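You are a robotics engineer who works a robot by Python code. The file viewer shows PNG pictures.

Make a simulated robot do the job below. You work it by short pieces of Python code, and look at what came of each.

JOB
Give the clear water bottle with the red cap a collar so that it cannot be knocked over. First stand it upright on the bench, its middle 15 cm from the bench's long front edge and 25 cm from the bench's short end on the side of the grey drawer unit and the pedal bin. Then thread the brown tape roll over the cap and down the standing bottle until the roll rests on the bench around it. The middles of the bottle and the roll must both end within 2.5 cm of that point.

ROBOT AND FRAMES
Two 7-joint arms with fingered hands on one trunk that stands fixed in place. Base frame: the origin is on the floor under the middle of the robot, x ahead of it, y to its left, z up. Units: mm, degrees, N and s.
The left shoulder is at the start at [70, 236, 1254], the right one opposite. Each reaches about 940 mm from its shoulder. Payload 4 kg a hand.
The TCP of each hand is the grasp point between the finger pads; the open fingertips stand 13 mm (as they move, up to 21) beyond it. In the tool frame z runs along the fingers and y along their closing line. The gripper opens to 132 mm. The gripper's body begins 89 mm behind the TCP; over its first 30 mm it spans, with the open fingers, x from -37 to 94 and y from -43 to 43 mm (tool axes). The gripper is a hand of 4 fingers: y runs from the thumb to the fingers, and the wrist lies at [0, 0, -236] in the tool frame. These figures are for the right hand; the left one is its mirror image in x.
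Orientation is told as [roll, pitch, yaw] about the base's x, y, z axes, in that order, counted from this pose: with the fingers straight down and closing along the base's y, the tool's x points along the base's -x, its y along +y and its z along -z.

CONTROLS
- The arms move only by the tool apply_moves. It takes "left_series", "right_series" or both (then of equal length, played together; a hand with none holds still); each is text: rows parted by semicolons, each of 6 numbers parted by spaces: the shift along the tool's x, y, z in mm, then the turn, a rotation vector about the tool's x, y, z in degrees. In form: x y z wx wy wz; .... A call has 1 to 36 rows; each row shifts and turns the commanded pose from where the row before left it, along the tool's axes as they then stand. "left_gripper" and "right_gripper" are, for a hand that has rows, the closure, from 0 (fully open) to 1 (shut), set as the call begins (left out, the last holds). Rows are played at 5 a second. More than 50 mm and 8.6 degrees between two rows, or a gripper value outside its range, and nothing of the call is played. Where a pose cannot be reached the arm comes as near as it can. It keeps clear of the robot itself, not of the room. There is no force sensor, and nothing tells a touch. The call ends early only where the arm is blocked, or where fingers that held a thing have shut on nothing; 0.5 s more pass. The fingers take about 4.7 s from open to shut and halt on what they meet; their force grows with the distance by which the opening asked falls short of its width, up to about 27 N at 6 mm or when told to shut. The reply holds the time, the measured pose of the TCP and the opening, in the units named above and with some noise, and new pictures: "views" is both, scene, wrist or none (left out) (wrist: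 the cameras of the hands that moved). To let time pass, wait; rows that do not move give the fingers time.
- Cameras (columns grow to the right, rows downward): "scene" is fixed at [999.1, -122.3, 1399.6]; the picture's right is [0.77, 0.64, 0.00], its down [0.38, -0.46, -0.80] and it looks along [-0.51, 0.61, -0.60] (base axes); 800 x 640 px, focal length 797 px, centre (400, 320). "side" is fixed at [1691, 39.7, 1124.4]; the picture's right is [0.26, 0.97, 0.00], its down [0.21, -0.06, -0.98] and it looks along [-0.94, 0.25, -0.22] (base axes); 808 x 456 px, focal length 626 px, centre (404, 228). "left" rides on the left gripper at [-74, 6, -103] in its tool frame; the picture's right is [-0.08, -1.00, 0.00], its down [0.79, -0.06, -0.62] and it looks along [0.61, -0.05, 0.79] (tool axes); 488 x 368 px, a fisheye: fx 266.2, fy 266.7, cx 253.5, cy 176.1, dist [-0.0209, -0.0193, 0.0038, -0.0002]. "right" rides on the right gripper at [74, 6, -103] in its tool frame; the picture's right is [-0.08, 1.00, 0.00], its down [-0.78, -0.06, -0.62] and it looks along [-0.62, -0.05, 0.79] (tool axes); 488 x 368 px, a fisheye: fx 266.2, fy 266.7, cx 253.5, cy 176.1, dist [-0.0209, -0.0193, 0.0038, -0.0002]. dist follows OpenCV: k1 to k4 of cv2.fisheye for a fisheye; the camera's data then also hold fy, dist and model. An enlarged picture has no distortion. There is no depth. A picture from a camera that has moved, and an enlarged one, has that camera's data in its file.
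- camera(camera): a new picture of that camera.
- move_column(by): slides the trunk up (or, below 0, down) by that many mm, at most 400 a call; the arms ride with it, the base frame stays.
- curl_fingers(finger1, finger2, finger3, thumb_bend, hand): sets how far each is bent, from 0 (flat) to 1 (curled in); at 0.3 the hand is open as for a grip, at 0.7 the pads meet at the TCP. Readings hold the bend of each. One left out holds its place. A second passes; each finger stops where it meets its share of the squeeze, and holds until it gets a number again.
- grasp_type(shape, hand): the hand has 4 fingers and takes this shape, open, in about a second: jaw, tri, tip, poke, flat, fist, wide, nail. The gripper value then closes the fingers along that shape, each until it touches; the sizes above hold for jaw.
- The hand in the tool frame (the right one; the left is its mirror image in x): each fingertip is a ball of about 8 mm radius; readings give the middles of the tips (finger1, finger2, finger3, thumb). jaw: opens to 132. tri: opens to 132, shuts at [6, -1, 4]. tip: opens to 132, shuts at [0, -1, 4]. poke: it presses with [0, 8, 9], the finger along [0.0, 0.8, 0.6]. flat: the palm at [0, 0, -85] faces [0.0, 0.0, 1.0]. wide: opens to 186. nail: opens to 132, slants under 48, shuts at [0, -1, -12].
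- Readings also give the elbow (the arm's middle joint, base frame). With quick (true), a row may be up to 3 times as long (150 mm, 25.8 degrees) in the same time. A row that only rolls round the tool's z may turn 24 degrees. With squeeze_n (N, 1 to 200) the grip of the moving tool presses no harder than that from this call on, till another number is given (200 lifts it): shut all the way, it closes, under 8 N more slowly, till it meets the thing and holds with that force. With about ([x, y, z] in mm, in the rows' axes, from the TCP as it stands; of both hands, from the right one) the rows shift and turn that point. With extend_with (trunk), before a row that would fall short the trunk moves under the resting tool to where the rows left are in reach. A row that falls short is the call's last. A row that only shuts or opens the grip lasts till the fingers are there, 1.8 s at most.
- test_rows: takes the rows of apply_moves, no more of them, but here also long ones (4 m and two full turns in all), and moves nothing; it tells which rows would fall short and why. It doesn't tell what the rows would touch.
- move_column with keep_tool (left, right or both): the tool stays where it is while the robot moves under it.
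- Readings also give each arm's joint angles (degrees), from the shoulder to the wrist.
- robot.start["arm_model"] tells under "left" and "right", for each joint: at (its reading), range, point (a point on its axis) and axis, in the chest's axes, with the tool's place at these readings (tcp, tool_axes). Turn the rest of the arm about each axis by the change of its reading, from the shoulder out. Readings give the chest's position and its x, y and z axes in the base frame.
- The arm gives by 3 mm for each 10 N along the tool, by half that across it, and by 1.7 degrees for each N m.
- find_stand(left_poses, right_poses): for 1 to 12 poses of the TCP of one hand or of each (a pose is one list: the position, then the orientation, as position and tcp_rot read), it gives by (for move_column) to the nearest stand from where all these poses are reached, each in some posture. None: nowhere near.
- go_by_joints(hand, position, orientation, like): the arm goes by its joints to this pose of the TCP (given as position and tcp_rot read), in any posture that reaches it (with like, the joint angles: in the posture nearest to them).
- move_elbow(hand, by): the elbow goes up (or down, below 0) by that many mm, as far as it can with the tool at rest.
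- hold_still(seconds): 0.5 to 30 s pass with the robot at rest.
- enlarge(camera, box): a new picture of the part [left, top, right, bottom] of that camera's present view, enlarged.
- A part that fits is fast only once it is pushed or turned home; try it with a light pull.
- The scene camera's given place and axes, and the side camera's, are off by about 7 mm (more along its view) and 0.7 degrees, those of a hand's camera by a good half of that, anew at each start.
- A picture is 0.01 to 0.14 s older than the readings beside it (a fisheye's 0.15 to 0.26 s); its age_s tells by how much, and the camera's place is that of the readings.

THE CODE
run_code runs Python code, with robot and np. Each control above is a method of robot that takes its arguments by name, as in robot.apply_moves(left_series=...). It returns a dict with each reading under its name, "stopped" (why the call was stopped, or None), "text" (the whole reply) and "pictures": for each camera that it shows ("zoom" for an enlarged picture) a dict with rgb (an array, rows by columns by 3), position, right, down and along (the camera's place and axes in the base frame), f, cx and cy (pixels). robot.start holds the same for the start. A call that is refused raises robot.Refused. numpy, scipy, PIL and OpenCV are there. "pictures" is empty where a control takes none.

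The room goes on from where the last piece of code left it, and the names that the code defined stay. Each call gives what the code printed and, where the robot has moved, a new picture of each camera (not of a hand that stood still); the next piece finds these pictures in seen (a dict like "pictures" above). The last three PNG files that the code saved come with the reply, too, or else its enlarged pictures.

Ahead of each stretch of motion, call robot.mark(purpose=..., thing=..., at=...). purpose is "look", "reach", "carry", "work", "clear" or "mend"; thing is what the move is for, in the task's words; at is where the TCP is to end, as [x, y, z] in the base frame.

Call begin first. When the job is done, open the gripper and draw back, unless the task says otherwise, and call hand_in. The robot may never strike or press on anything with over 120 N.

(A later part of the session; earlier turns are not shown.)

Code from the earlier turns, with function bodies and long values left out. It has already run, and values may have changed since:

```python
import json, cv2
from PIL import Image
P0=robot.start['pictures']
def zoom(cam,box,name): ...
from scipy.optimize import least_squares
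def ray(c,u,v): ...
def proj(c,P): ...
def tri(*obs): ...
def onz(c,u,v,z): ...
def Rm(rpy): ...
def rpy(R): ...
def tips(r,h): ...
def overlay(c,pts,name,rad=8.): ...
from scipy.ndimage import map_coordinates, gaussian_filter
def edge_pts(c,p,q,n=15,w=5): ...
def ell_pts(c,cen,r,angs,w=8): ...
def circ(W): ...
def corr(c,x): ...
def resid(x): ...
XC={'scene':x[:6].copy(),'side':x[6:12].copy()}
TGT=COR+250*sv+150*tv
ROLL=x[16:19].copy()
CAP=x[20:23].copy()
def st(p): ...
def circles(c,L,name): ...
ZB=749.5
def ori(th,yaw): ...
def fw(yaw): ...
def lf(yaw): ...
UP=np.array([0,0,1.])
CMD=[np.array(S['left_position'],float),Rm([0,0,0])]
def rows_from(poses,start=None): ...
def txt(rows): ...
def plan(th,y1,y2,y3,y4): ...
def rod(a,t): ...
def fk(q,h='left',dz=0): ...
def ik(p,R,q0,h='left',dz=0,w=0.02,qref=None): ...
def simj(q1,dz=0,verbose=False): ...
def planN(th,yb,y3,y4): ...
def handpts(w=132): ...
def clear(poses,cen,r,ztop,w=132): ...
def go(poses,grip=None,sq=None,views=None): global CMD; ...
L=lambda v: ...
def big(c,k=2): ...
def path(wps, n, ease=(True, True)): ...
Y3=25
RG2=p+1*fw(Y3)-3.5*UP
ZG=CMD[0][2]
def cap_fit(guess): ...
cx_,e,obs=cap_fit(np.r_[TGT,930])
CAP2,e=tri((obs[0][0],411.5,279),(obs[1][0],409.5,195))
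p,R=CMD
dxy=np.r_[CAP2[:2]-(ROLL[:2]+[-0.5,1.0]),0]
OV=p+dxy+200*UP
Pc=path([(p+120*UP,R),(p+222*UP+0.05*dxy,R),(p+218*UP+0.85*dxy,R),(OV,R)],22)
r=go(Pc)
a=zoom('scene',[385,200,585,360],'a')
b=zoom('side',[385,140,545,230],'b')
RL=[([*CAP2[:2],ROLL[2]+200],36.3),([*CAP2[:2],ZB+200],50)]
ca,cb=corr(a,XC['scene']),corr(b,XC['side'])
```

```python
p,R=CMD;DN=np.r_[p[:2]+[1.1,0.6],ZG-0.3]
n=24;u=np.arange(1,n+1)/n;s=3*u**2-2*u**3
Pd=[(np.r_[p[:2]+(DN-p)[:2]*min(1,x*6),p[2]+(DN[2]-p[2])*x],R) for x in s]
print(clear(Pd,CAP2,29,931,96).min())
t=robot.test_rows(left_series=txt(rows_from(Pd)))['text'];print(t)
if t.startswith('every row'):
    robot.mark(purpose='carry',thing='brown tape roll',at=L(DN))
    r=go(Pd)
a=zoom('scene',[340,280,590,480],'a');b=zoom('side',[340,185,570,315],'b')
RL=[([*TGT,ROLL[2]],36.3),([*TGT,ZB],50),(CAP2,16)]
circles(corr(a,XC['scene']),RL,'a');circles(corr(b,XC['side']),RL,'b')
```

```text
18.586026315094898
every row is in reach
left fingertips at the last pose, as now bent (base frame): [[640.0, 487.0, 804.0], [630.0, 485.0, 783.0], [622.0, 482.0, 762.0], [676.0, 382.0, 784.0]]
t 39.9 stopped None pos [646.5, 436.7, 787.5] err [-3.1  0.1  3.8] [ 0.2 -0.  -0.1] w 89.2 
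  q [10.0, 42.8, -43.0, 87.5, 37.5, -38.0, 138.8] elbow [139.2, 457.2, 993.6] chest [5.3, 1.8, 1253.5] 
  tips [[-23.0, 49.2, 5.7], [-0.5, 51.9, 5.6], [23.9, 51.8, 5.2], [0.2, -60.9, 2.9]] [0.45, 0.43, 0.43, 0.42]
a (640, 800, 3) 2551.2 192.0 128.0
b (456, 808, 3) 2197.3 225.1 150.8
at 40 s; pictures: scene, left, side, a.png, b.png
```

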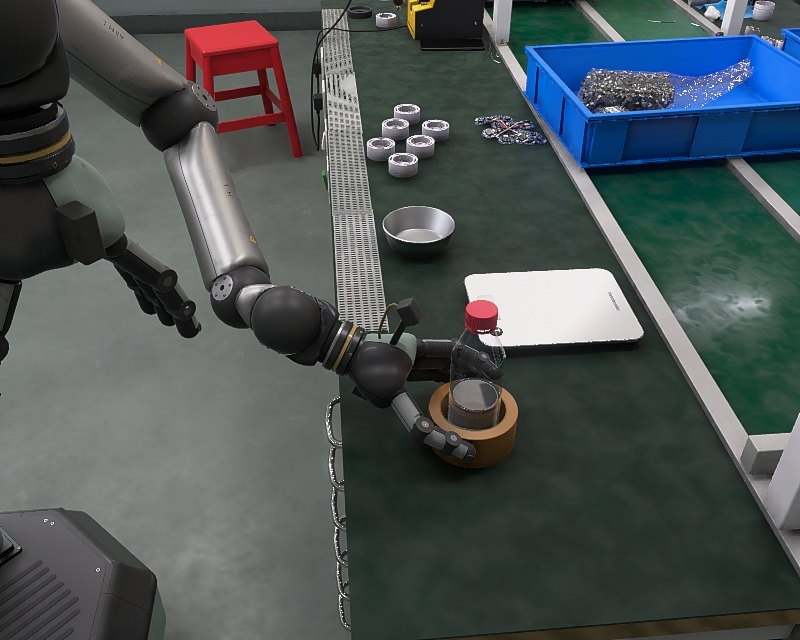

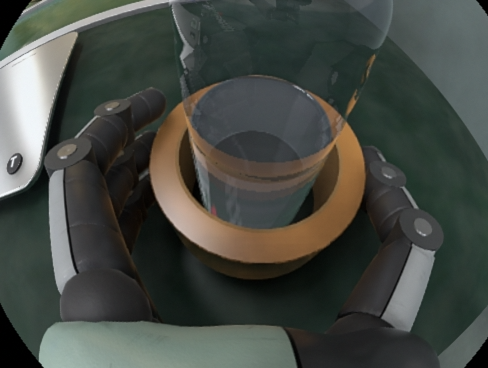

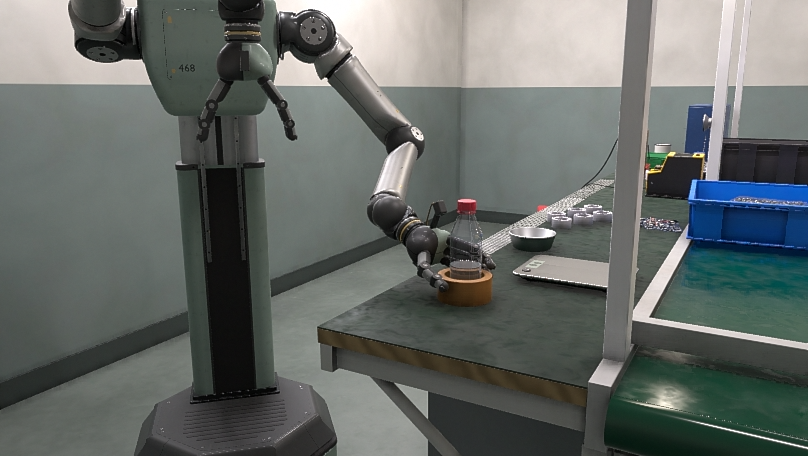

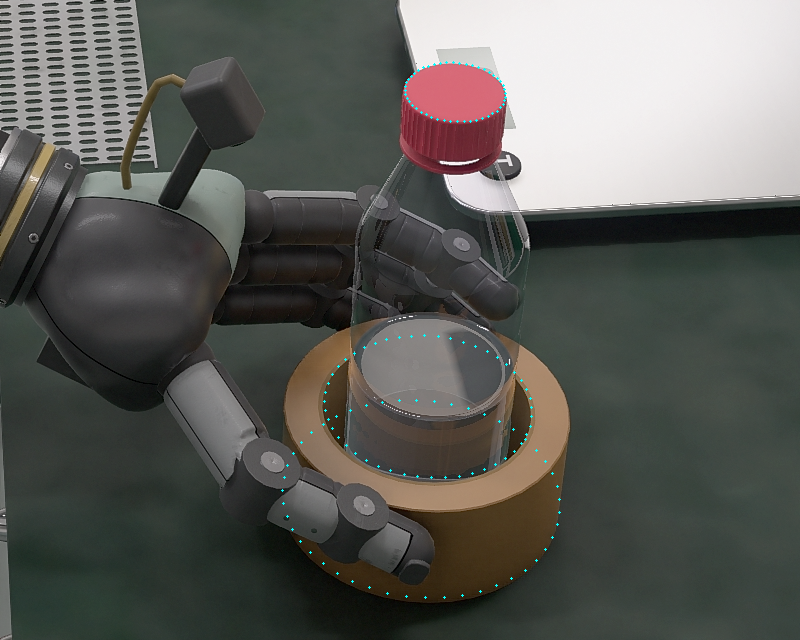

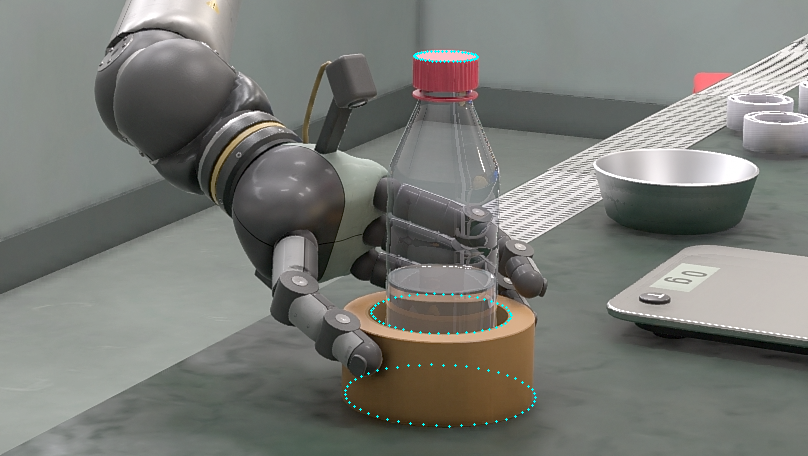

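```python
p,R=CMD;DN2=p-1.8*UP
robot.mark(purpose='carry',thing='brown tape roll',at=L(DN2))
r=go([(DN2,R)])
OUT=DN2-150*fw(25)+90*UP
robot.mark(purpose='clear',thing='brown tape roll',at=L(OUT))
r=go([(DN2,R)],grip=0.0)
Po=path([(DN2-75*fw(25)+25*UP,R),(OUT,R)],12)
print(clear(Po,CAP2,29,931,132).min(),clear(Po,TGT,50,794,132).min())
t=robot.test_rows(left_series=txt(rows_from(Po)))['text'];print(t)
if r['left_width']>122 and t.startswith('every row'): r=go(Po)
a=zoom('scene',[340,280,590,480],'a');b=zoom('side',[340,185,570,315],'b')
ca,cb=corr(a,XC['scene']),corr(b,XC['side'])
circles(ca,RL,'a');circles(cb,RL,'b')
```

```text
t 40.3 stopped None pos [646.3, 436.6, 787.1] err [-3.3  0.   5.2] [ 0.2 -0.  -0. ] w 89.2 
  q [10.0, 42.7, -43.1, 87.4, 37.7, -37.9, 138.7] elbow [140.4, 449.7, 993.1] chest [5.2, 1.8, 1253.5] 
  tips [[-23.0, 49.2, 5.7], [-0.5, 51.9, 5.6], [23.9, 51.8, 5.2], [0.2, -60.9, 2.9]] [0.45, 0.43, 0.43, 0.42]
time: 40.3
left_position: [646.3, 436.6, 787.1]
left_tcp_rot: [0.5, -68.1, 24.5]
left_width: 89.2
left_shape: jaw
left_bend: [0.45, 0.43, 0.43, 0.42]
left_fingertips: [[-23.0, 49.2, 5.7], [-0.5, 51.9, 5.6], [23.9, 51.8, 5.2], [0.2, -60.9, 2.9]]
left_joint angles: [10.0, 42.7, -43.1, 87.4, 37.7, -37.9, 138.7]
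left_elbow: [140.4, 449.7, 993.1]
right_position: [556.3, 63.5, 1052.6]
right_tcp_rot: [-0.2, 0.0, -0.1]
right_width: 131.8
right_shape: jaw
right_bend: [0.3, 0.3, 0.3, 0.3]
right_fingertips: [[23.1, 74.5, 5.6], [0.3, 73.7, 4.9], [-23.2, 74.5, 4.8], [0.3, -75.2, 3.4]]
right_joint angles: [117.9, -5.7, -113.6, 71.9, -73.7, 34.4, 76.7]
right_elbow: [380.7, -171.9, 1402.0]
left joints allow a turn about the tool's z of: [360.0, -90.0]
trunk travel left (down, up): [-734.0, 206.0]
chest position: [5.2, 1.8, 1253.5]
chest axes: [[1.0, 0.0, -0.0033], [0.0, 1.0, -0.0017], [0.0033, 0.0017, 1.0]]
t 41.9 stopped None pos [647.7, 437.1, 782.0] err [-1.9  0.5  0.1] [ 0.2 -0.  -0. ] w 131.3 
  q [10.0, 42.5, -43.1, 87.0, 37.5, -37.6, 138.9] elbow [140.4, 449.7, 993.1] chest [5.3, 1.8, 1253.5] 
  tips [[-23.8, 74.6, 4.7], [0.5, 75.0, 5.6], [22.7, 74.2, 4.3], [0.6, -76.0, 3.2]] [0.3, 0.3, 0.3, 0.3]
23.231197812314576 11.129172307013434
every row is in reach
left fingertips at the last pose, as now bent (base frame): [[492.0, 445.0, 892.0], [484.0, 442.0, 871.0], [477.0, 438.0, 850.0], [547.0, 305.0, 872.0]]
t 44.7 stopped None pos [511.4, 372.7, 874.5] err [-2.2 -0.5  2.6] [ 0.1  0.1 -0. ] w 131.7 
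  q [-4.0, 48.5, -48.0, 122.2, 72.7, -46.2, 107.6] elbow [73.8, 476.4, 1004.8] chest [3.5, 2.4, 1254.1] 
  tips [[-23.8, 74.6, 4.7], [0.5, 75.0, 5.6], [22.7, 74.2, 4.3], [-0.7, -75.3, 4.4]] [0.3, 0.3, 0.3, 0.3]
a (640, 800, 3) 2551.2 192.0 128.0
b (456, 808, 3) 2197.3 225.1 150.8
at 45 s; pictures: scene, left, side, a.png, b.png
```

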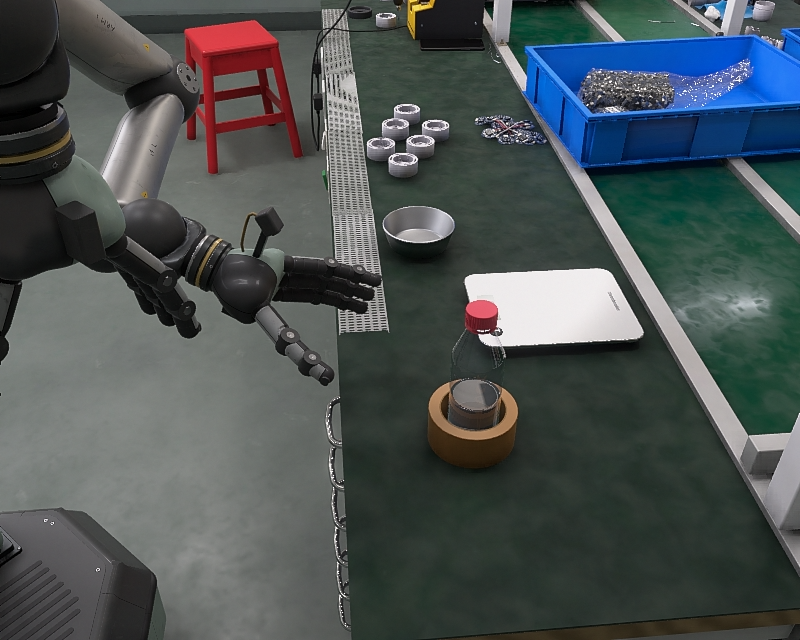

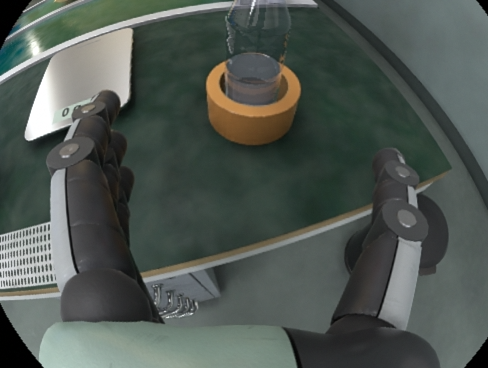

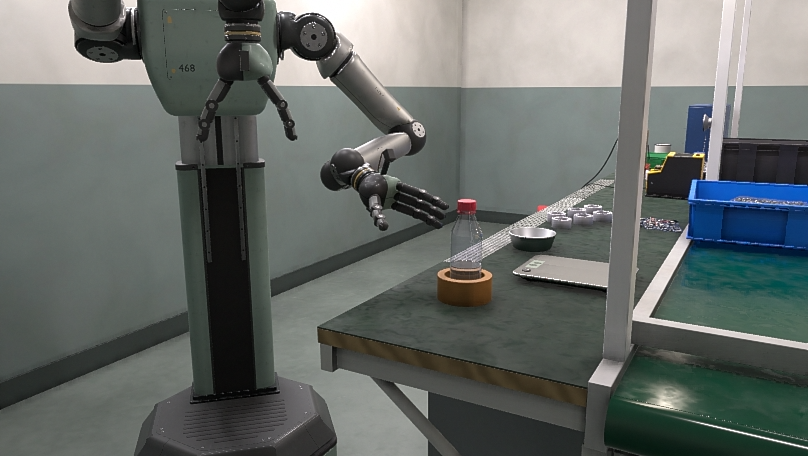

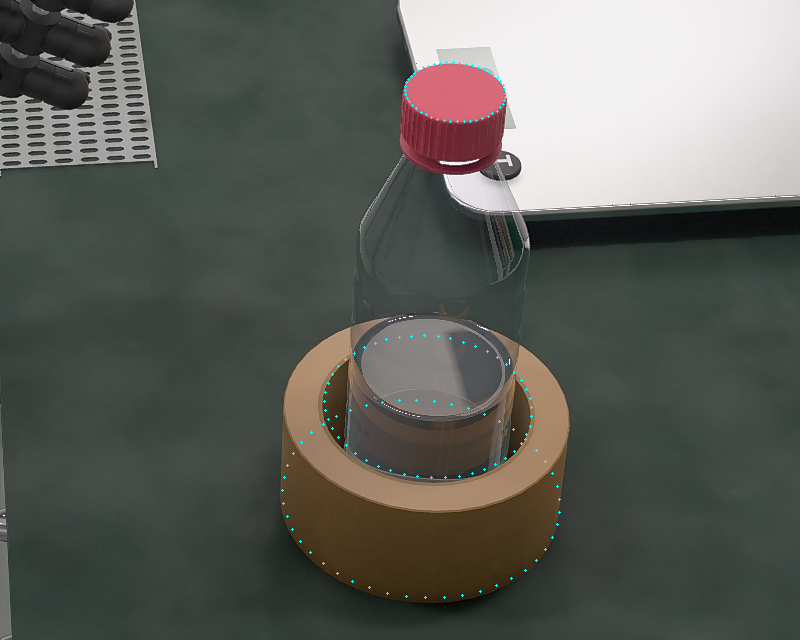

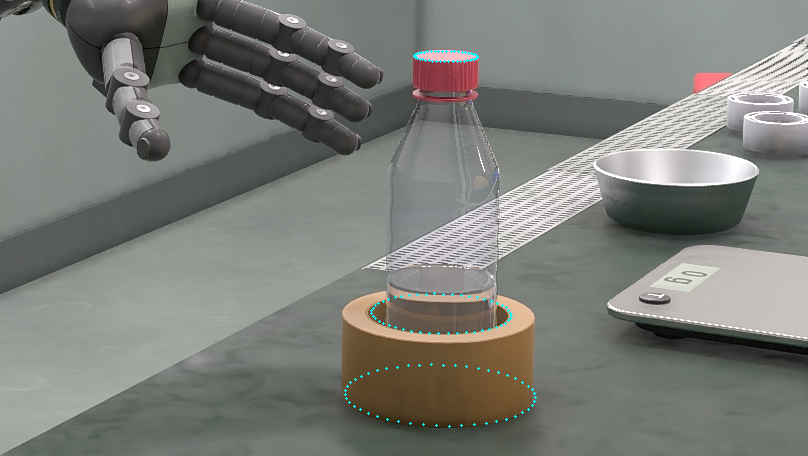

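```python
c,e=tri((ca,455,92),(cb,446,56));print('bottle',c,e,'from end, from front',st(c))
c,e=tri((ca,426.5,413),(cb,439,314));print('roll',c,e,'from end, from front',st(c))
d=np.abs(gaussian_filter(seen['scene']['rgb'].astype(float),(1,1,0))-gaussian_filter(P0['scene']['rgb'].astype(float),(1,1,0))).max(2)
Image.fromarray(np.clip(d*5,0,255).astype(np.uint8)).save('diff.png')
```

```text
bottle [647.7 435.4 930.4] [0.2, 0.2] from end, from front [249.2 150.6]
roll [648.4 433.3 793.3] [0.9, 0.9] from end, from front [247.1 149.6]
at 45 s; pictures: diff.png
```

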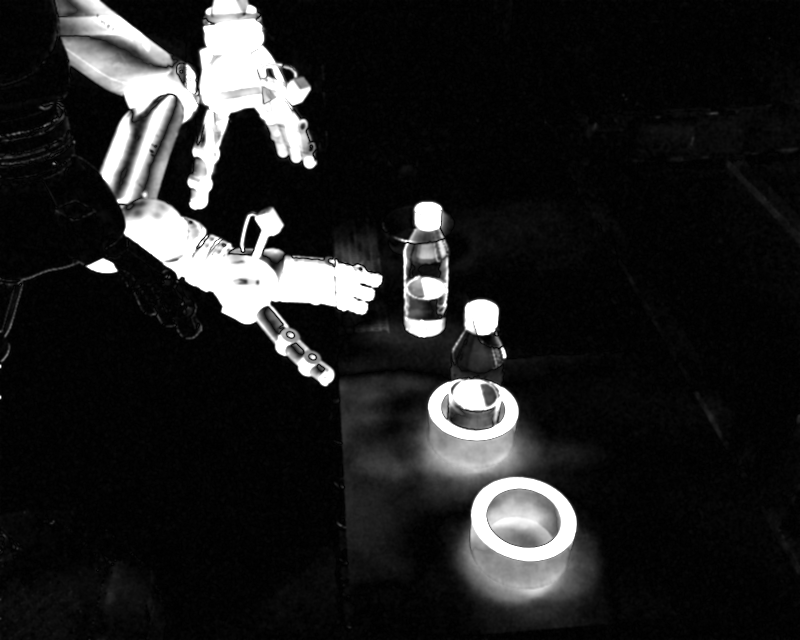

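Request:
hand_in()

```text
Handed in.
```

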